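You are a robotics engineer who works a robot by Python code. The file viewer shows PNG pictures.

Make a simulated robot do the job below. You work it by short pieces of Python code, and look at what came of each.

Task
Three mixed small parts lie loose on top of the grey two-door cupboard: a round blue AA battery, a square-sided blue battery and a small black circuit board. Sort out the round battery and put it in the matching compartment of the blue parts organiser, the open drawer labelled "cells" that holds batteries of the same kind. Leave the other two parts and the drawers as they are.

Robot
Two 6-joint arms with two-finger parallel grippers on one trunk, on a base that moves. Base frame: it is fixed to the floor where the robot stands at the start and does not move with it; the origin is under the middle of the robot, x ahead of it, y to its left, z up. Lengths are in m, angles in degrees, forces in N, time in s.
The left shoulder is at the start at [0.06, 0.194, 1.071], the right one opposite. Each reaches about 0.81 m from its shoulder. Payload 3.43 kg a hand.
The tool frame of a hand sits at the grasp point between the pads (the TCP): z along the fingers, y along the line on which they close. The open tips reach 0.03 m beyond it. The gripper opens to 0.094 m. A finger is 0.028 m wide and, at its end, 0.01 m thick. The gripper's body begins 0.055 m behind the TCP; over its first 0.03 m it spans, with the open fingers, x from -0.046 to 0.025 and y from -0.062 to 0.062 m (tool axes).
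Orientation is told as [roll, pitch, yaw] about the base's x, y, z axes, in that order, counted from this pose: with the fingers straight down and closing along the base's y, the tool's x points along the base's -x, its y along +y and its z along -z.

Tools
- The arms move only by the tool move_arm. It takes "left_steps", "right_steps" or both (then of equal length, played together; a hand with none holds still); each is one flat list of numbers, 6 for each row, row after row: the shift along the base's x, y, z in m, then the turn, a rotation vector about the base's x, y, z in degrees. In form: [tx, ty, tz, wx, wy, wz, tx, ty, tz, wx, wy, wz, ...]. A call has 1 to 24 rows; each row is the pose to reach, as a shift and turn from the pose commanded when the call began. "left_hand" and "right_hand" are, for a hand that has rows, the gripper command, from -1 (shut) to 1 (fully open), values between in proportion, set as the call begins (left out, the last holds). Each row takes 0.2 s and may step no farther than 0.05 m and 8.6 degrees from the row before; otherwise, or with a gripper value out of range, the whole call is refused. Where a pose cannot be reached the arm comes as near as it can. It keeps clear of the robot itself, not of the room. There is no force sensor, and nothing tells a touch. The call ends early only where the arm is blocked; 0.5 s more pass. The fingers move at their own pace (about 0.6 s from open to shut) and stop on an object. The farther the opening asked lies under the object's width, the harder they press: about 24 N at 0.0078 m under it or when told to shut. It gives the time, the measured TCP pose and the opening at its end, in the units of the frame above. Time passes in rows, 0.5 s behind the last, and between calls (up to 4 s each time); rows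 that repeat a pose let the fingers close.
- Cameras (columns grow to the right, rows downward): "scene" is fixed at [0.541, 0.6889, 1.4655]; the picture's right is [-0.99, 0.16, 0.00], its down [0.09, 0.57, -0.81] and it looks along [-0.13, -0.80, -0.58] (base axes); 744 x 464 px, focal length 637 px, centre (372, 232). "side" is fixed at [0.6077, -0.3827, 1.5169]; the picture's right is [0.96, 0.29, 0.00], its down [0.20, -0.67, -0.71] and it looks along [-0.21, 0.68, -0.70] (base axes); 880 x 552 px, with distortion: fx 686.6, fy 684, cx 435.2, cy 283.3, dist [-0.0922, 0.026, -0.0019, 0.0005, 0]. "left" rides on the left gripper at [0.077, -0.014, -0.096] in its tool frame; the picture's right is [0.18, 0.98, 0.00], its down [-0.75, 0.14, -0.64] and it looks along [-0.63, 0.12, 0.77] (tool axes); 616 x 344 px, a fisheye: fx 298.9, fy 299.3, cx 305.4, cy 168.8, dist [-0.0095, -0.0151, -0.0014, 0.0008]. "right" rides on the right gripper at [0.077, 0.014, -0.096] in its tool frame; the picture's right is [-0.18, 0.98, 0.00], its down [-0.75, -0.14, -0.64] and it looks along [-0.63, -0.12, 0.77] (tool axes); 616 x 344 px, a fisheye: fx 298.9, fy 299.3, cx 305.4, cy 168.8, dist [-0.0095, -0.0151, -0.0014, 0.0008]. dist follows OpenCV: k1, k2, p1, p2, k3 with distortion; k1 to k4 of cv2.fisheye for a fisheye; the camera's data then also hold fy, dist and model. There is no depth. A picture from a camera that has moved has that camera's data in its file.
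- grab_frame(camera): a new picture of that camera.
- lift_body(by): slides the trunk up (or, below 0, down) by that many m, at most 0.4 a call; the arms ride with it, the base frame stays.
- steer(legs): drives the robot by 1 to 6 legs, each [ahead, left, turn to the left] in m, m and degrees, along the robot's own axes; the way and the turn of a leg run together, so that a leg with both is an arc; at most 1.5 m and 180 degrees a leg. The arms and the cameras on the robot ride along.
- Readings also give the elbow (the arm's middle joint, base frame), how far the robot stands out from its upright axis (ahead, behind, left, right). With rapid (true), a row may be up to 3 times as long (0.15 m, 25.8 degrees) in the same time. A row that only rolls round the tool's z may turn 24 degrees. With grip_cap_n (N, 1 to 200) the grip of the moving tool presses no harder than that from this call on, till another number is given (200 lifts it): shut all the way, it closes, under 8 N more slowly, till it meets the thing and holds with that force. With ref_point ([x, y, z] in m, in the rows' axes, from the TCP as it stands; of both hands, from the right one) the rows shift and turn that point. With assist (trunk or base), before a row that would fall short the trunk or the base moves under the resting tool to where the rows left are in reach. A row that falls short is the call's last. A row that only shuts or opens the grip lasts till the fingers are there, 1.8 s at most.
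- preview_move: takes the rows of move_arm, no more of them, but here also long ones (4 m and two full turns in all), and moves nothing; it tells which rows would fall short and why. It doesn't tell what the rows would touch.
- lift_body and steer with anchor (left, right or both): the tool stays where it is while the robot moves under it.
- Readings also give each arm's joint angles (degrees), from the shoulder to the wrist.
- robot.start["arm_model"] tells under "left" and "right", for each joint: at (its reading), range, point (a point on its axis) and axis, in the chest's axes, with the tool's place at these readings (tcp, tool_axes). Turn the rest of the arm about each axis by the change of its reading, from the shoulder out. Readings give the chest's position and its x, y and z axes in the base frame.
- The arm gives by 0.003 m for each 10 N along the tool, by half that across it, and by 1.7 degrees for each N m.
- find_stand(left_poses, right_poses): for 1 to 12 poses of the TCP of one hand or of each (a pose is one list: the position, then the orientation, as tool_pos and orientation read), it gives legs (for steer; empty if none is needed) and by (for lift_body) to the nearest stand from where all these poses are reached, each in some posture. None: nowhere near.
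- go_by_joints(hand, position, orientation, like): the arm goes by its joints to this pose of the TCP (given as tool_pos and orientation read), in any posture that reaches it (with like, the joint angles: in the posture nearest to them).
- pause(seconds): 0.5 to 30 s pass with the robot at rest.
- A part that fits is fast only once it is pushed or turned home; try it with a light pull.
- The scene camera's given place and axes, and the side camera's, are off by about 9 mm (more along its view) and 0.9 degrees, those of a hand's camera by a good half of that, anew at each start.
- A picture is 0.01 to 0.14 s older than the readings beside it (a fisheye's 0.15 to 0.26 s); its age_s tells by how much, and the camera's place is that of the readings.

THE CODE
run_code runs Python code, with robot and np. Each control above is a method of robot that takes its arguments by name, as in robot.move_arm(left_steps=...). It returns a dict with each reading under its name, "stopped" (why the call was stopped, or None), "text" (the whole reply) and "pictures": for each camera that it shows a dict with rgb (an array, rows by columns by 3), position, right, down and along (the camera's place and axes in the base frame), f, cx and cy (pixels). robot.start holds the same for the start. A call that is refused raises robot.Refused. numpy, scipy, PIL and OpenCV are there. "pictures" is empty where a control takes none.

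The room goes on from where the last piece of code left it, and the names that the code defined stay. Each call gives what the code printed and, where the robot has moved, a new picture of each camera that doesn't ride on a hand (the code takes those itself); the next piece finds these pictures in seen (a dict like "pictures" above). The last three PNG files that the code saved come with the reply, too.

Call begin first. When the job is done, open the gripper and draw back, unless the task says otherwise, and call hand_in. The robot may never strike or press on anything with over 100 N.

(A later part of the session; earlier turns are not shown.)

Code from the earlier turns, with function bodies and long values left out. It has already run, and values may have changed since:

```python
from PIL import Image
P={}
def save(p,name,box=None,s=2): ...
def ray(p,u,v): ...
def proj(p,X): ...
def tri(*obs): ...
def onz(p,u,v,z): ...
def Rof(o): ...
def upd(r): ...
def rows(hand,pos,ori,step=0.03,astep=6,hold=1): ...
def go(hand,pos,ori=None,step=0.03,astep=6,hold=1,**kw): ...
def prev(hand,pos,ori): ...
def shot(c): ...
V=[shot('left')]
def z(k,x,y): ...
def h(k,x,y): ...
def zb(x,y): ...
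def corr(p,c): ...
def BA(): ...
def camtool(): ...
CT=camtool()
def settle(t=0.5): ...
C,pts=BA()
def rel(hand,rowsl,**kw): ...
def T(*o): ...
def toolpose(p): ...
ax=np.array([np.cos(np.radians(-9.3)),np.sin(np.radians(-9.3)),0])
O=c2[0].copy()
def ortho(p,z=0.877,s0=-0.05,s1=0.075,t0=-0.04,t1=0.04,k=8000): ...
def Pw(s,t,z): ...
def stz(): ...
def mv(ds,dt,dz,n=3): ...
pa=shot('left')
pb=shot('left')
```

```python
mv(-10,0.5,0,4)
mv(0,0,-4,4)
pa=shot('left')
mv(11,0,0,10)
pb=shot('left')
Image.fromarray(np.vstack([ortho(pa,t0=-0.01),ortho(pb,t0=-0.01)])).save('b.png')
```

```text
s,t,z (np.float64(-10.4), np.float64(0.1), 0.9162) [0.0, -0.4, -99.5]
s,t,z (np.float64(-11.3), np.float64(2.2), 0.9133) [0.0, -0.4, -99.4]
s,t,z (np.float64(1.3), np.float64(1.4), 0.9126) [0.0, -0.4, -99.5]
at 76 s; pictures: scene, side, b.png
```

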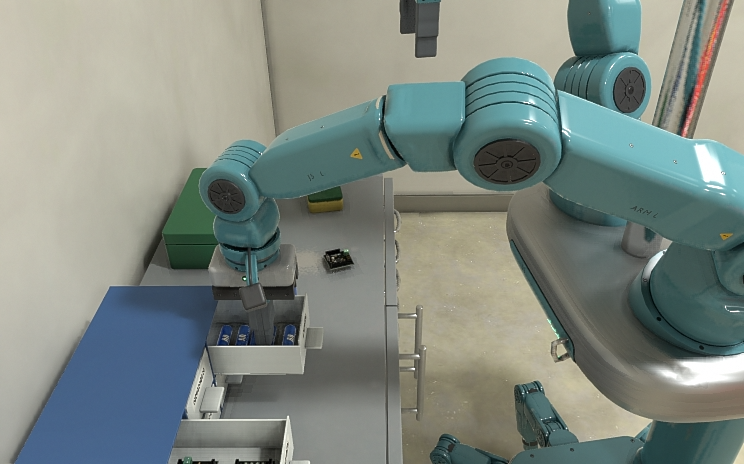

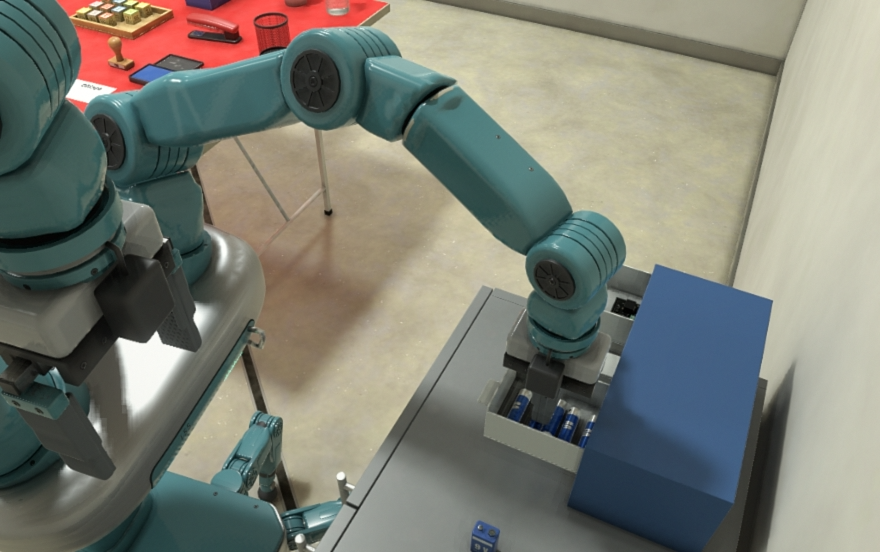

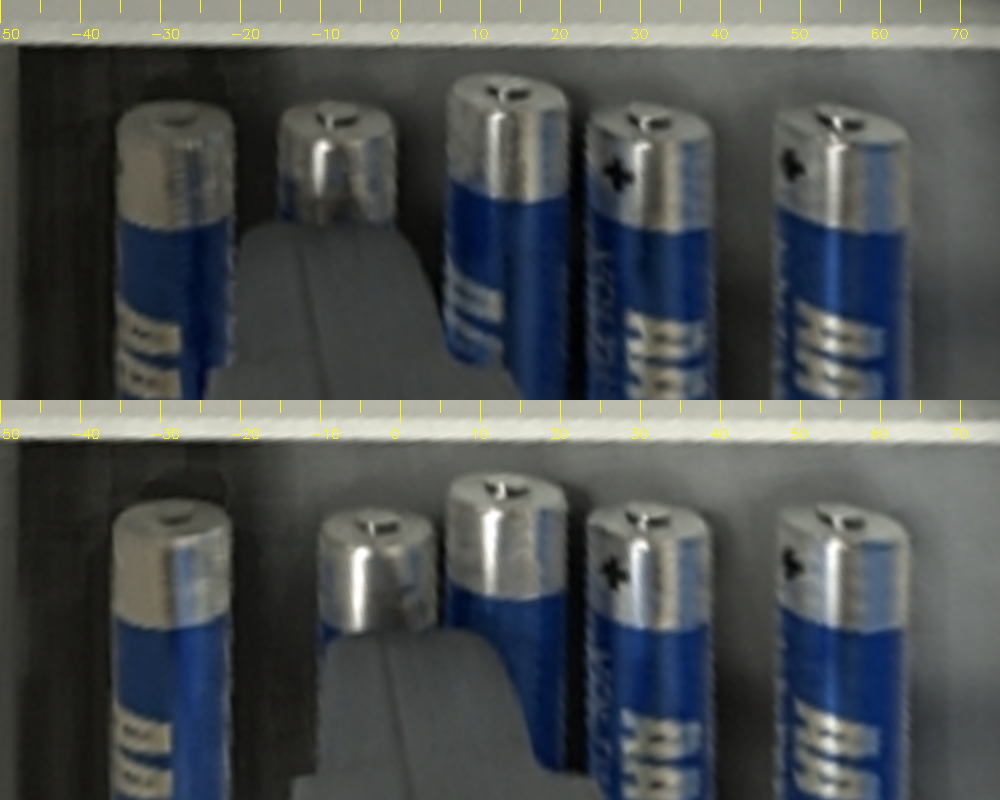

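```python
mv(1.8,0,0,3)
mv(0,0,6,4)
pb=shot('left')
Image.fromarray(ortho(pb)).save('b.png')
q=corr(CT,C)
for u,v in[(440,385),(612,400),(392,487),(678,532),(372,600),(705,640),(345,820),(748,860)]:
    o,d=ray(q,180+u/4,v/4);print((o+d*(0.013-o[0])/d[0]).round(4))
print('organiser front s',(pts['E']-O)@ax,(pts['H']-O)@ax)
```

```text
s,t,z (np.float64(3.1), np.float64(1.3), 0.9135) [0.0, -0.4, -99.5]
s,t,z (np.float64(1.9), np.float64(1.0), 0.9189) [0.0, -0.4, -99.5]
[ 0.013  -0.0108  0.0206]
[0.013  0.0083 0.0244]
[ 0.013  -0.0141 -0.002 ]
[ 0.013   0.0127 -0.0015]
[ 0.013  -0.0143 -0.0195]
[ 0.013   0.0131 -0.0179]
[ 0.013  -0.014  -0.0432]
[ 0.013   0.0131 -0.0422]
organiser front s 0.05784269654174875 0.05953816543765919
at 79 s; pictures: scene, side, b.png
```

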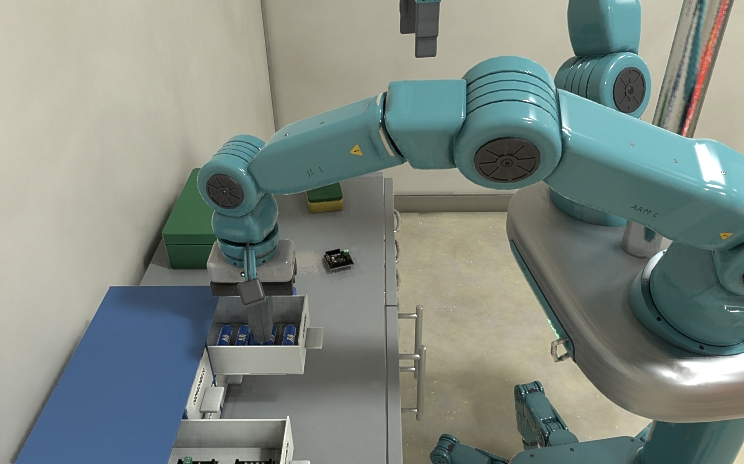

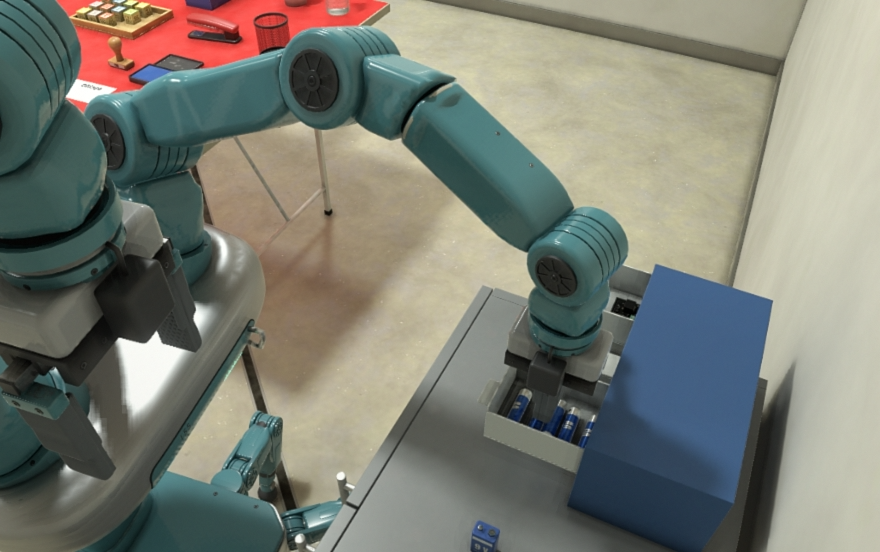

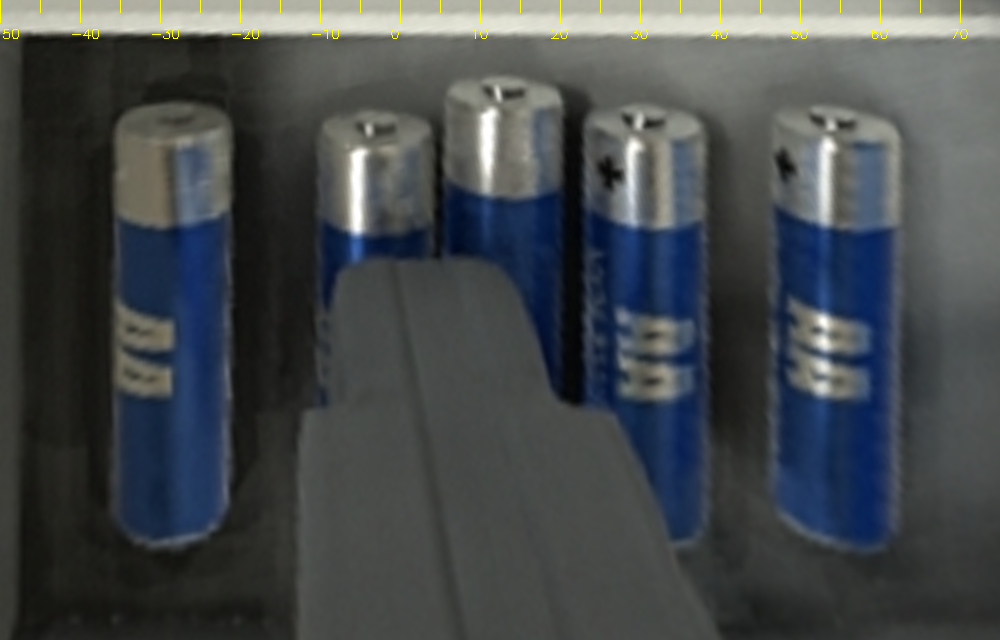

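```python
mv(0,0,3,2)
mv(34.5-stz()[0],-1,0,8)
mv(0,0,(0.916-stz()[2])*1000,4)
mv(0,0,(0.9125-stz()[2])*1000,4)
pa=shot('left')
mv(-5.5,0,0,6)
pb=shot('left')
Image.fromarray(np.vstack([ortho(pa,t0=-0.01),ortho(pb,t0=-0.01)])).save('b.png')
```

```text
s,t,z (np.float64(2.2), np.float64(-0.9), 0.9203) [0.0, -0.4, -99.5]
s,t,z (np.float64(34.2), np.float64(-0.6), 0.9223) [0.0, -0.4, -99.5]
s,t,z (np.float64(33.9), np.float64(-1.4), 0.9155) [0.0, -0.4, -99.5]
s,t,z (np.float64(33.8), np.float64(-0.5), 0.9131) [0.0, -0.4, -99.5]
s,t,z (np.float64(29.9), np.float64(-1.2), 0.9141) [0.0, -0.4, -99.5]
at 88 s; pictures: scene, side, b.png
```

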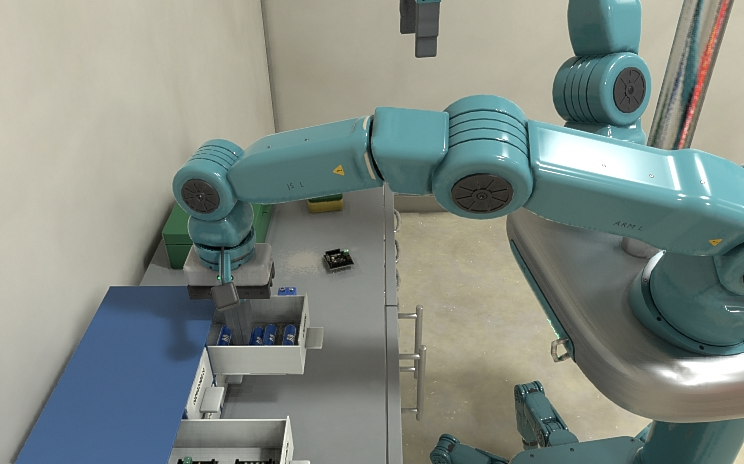

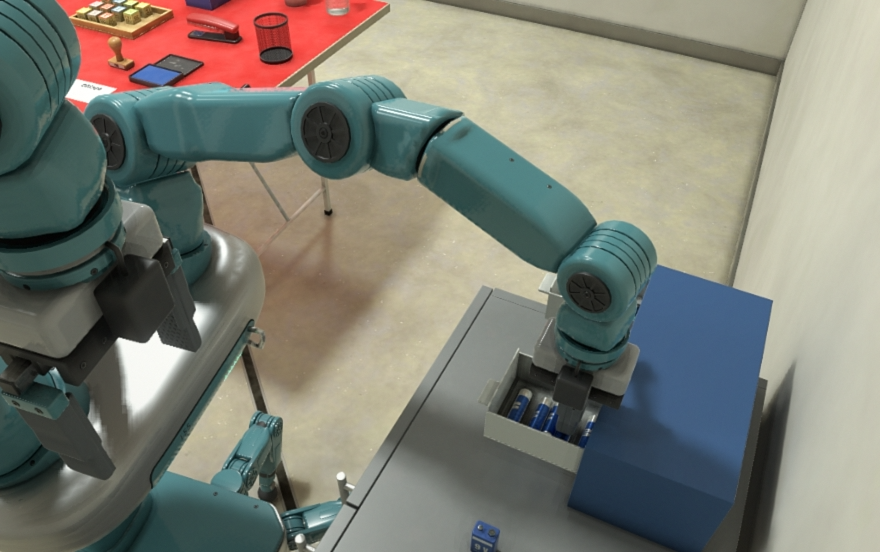

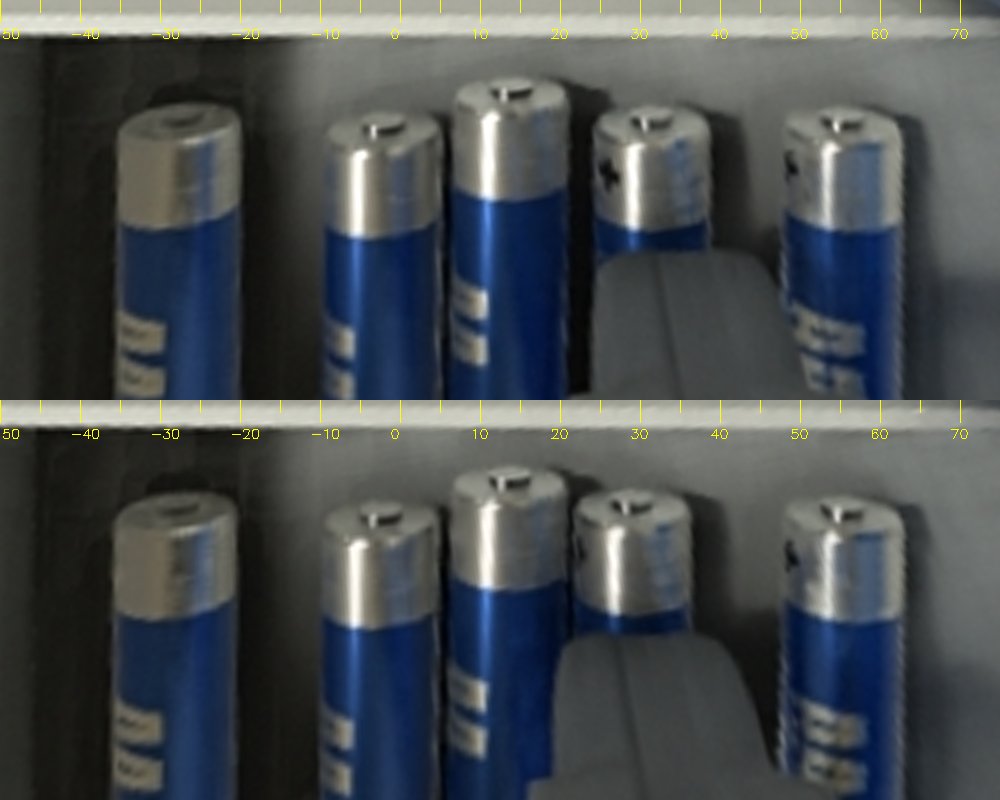

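```python
mv(0,0,6,4)
mv(-8,0,75,10)
go('left',V[3]['tp'],V[3]['to'],step=0.01,left_hand=1,hold=6);settle()
W=shot('left')
Image.fromarray(np.vstack([ortho(V[3]),ortho(W)])).save('a.png')
save(W,'b.png')
```

```text
s,t,z (np.float64(29.0), np.float64(-0.1), 0.9181) [0.0, -0.4, -99.5]
s,t,z (np.float64(21.6), np.float64(-0.2), 0.9935) [0.0, -0.4, -99.5]
left [0.5904, 0.073, 1.0072] [0.0, -0.4, -99.9] 0.0943 [-16.8, 54.2, 0.0, 56.3, -19.3, 76.3, -77.4]
at 95 s; pictures: scene, side, a.png, b.png
```

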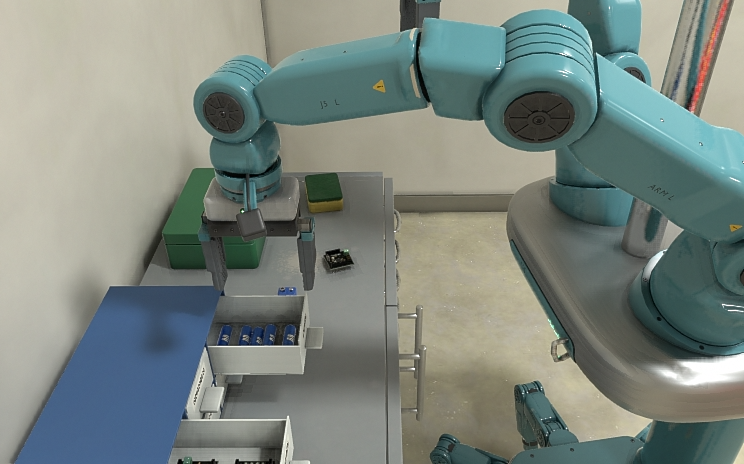

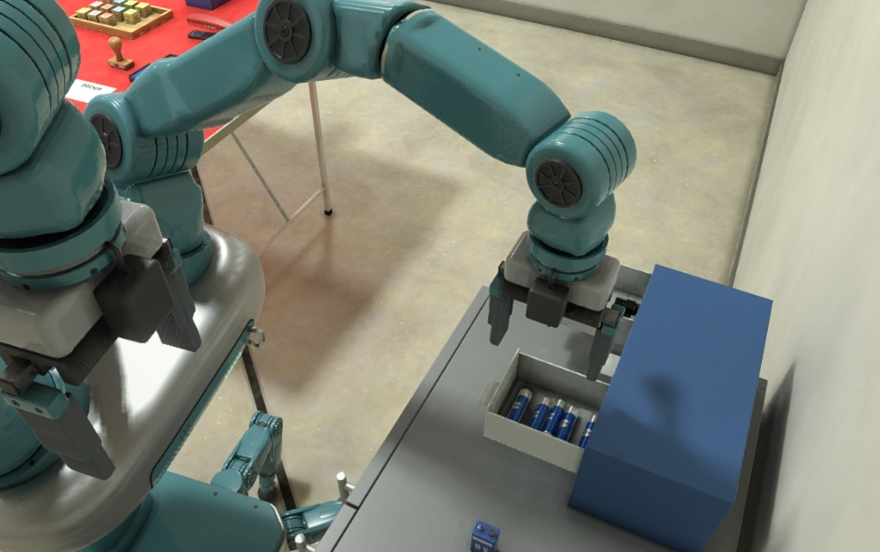

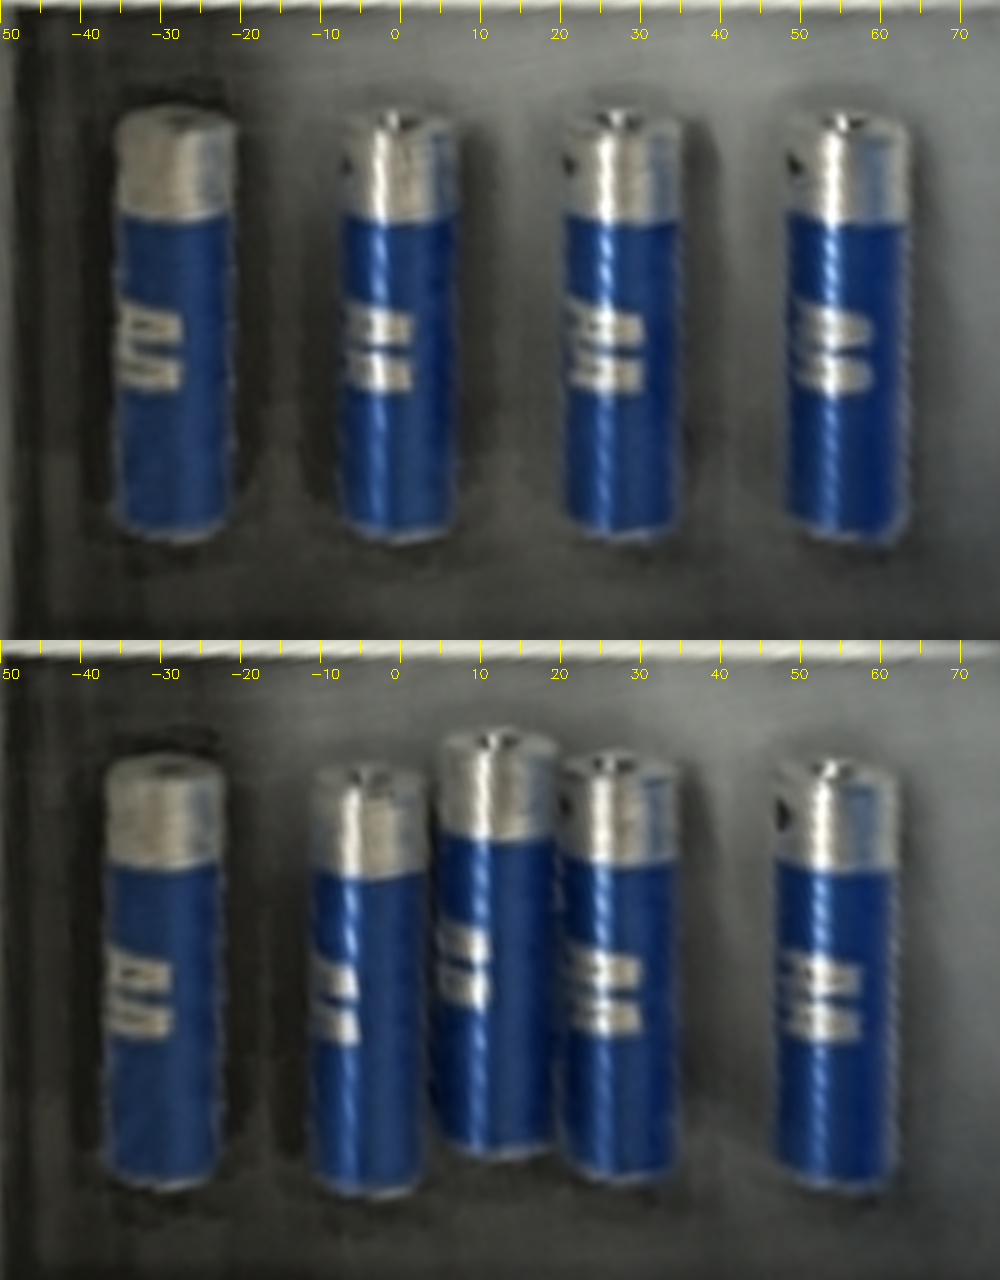

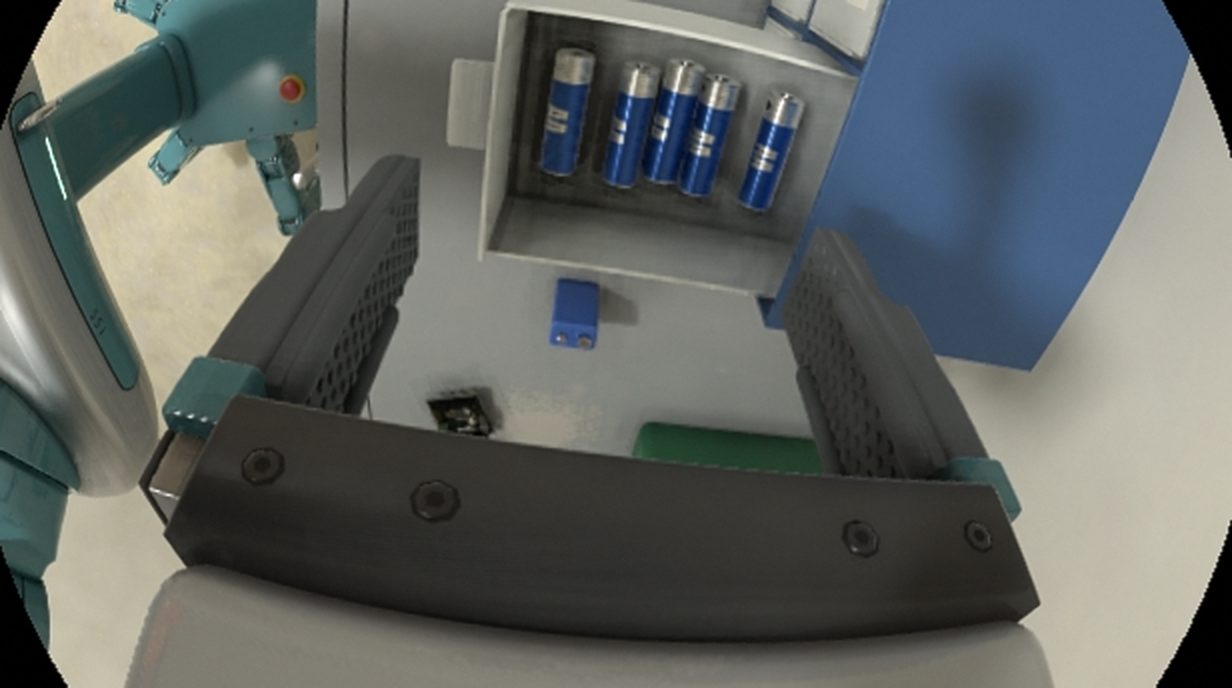

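```python
go('left',[0.56,0.10,1.10],[0,0,-90],step=0.02)
go('left',[0.40,0.32,1.18],[0,0,0],step=0.03);settle(2)
a=shot('scene');b=shot('side')
Image.fromarray(np.hstack([P['scene']['rgb'][150:464,0:430],a['rgb'][150:464,0:430]])).resize((1720,628),Image.LANCZOS).save('a.png')
Image.fromarray(np.hstack([P['side']['rgb'][230:552,420:800],b['rgb'][230:552,420:800]])).resize((1520,644),Image.LANCZOS).save('b.png')
```

```text
left [0.5588, 0.0997, 1.1014] [0.1, 0.4, -90.3] 0.0943 [-18.9, 43.4, 0.0, 57.6, -19.4, 86.1, -68.9]
left [0.4002, 0.3209, 1.1797] [0.0, -0.3, 0.2] 0.0943 [2.0, 3.9, 0.0, 88.8, -20.0, 86.6, -0.7]
at 103 s; pictures: scene, side, a.png, b.png
```

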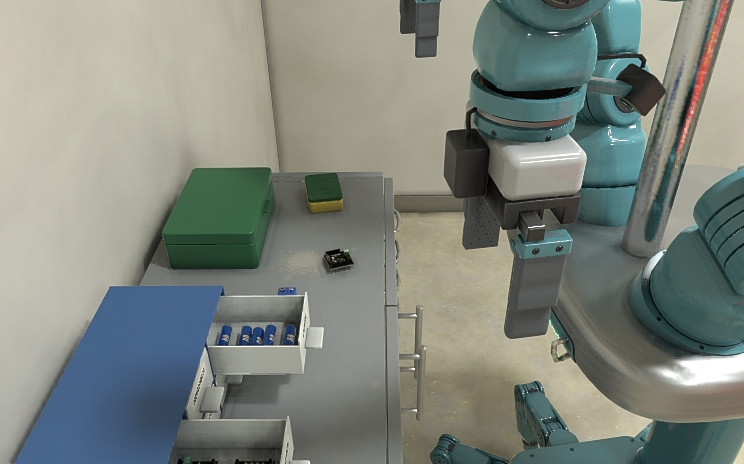

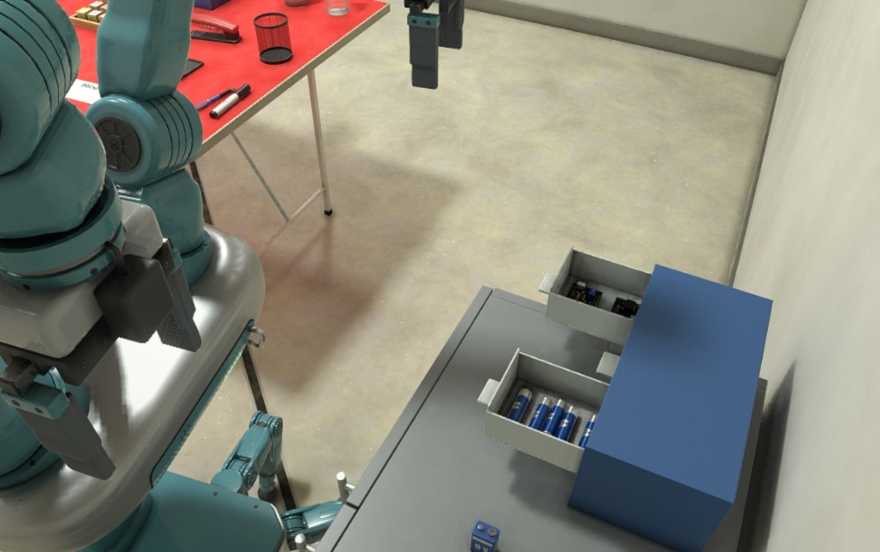

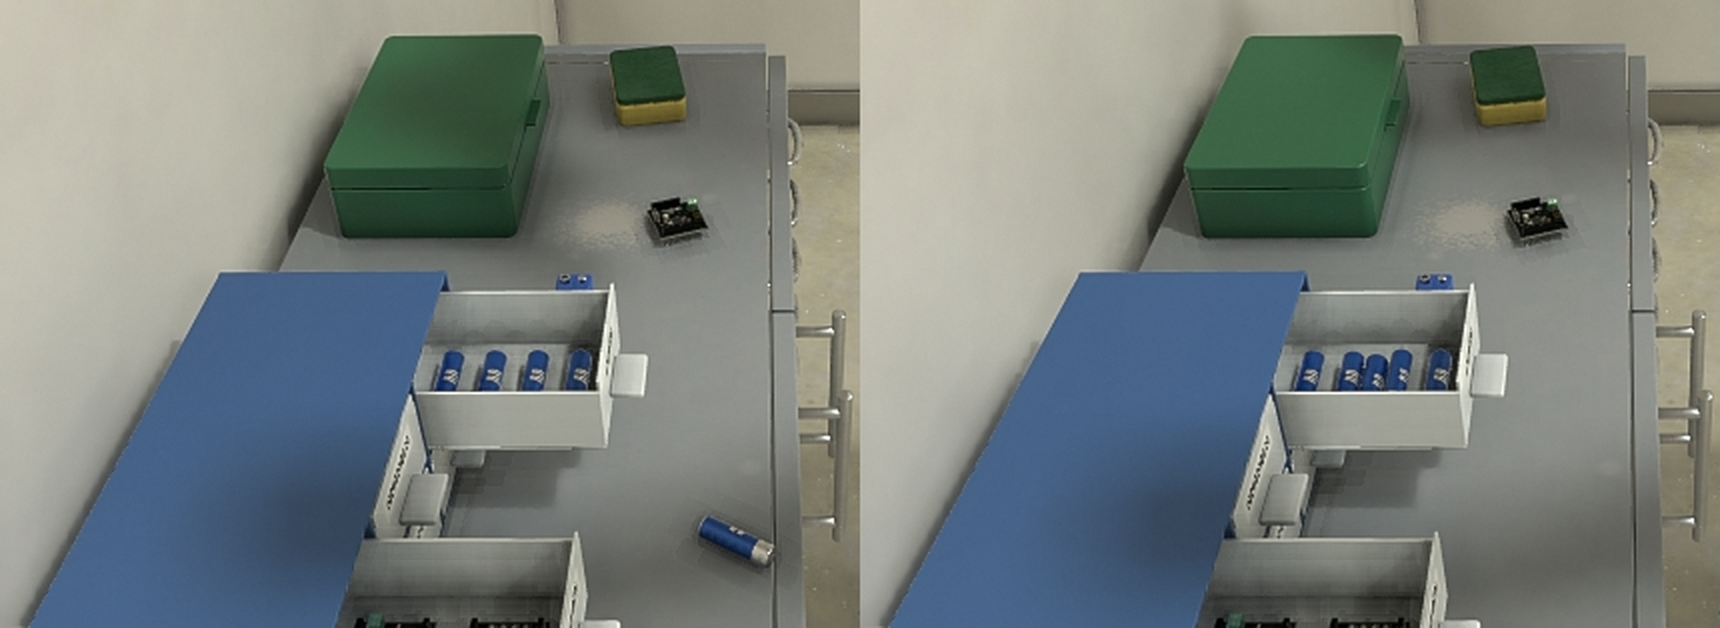

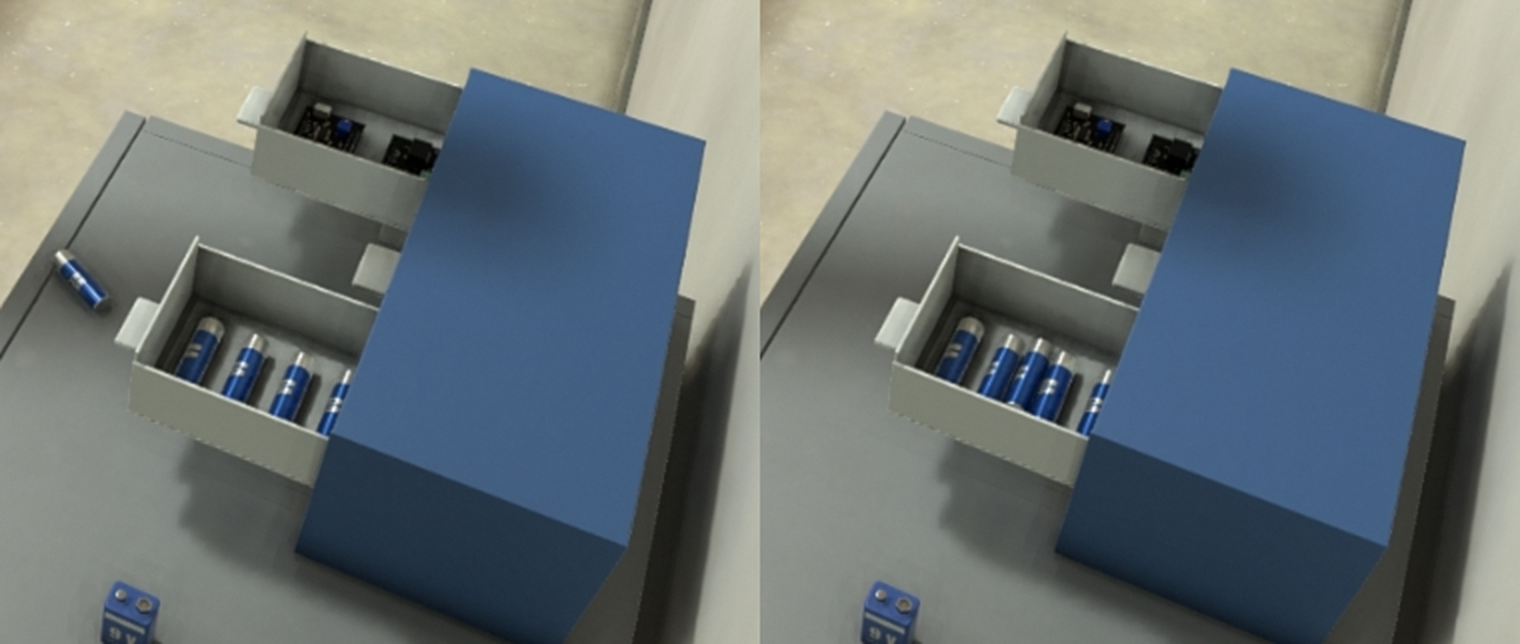

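Request:
hand_in()

```text
Handed in.
```

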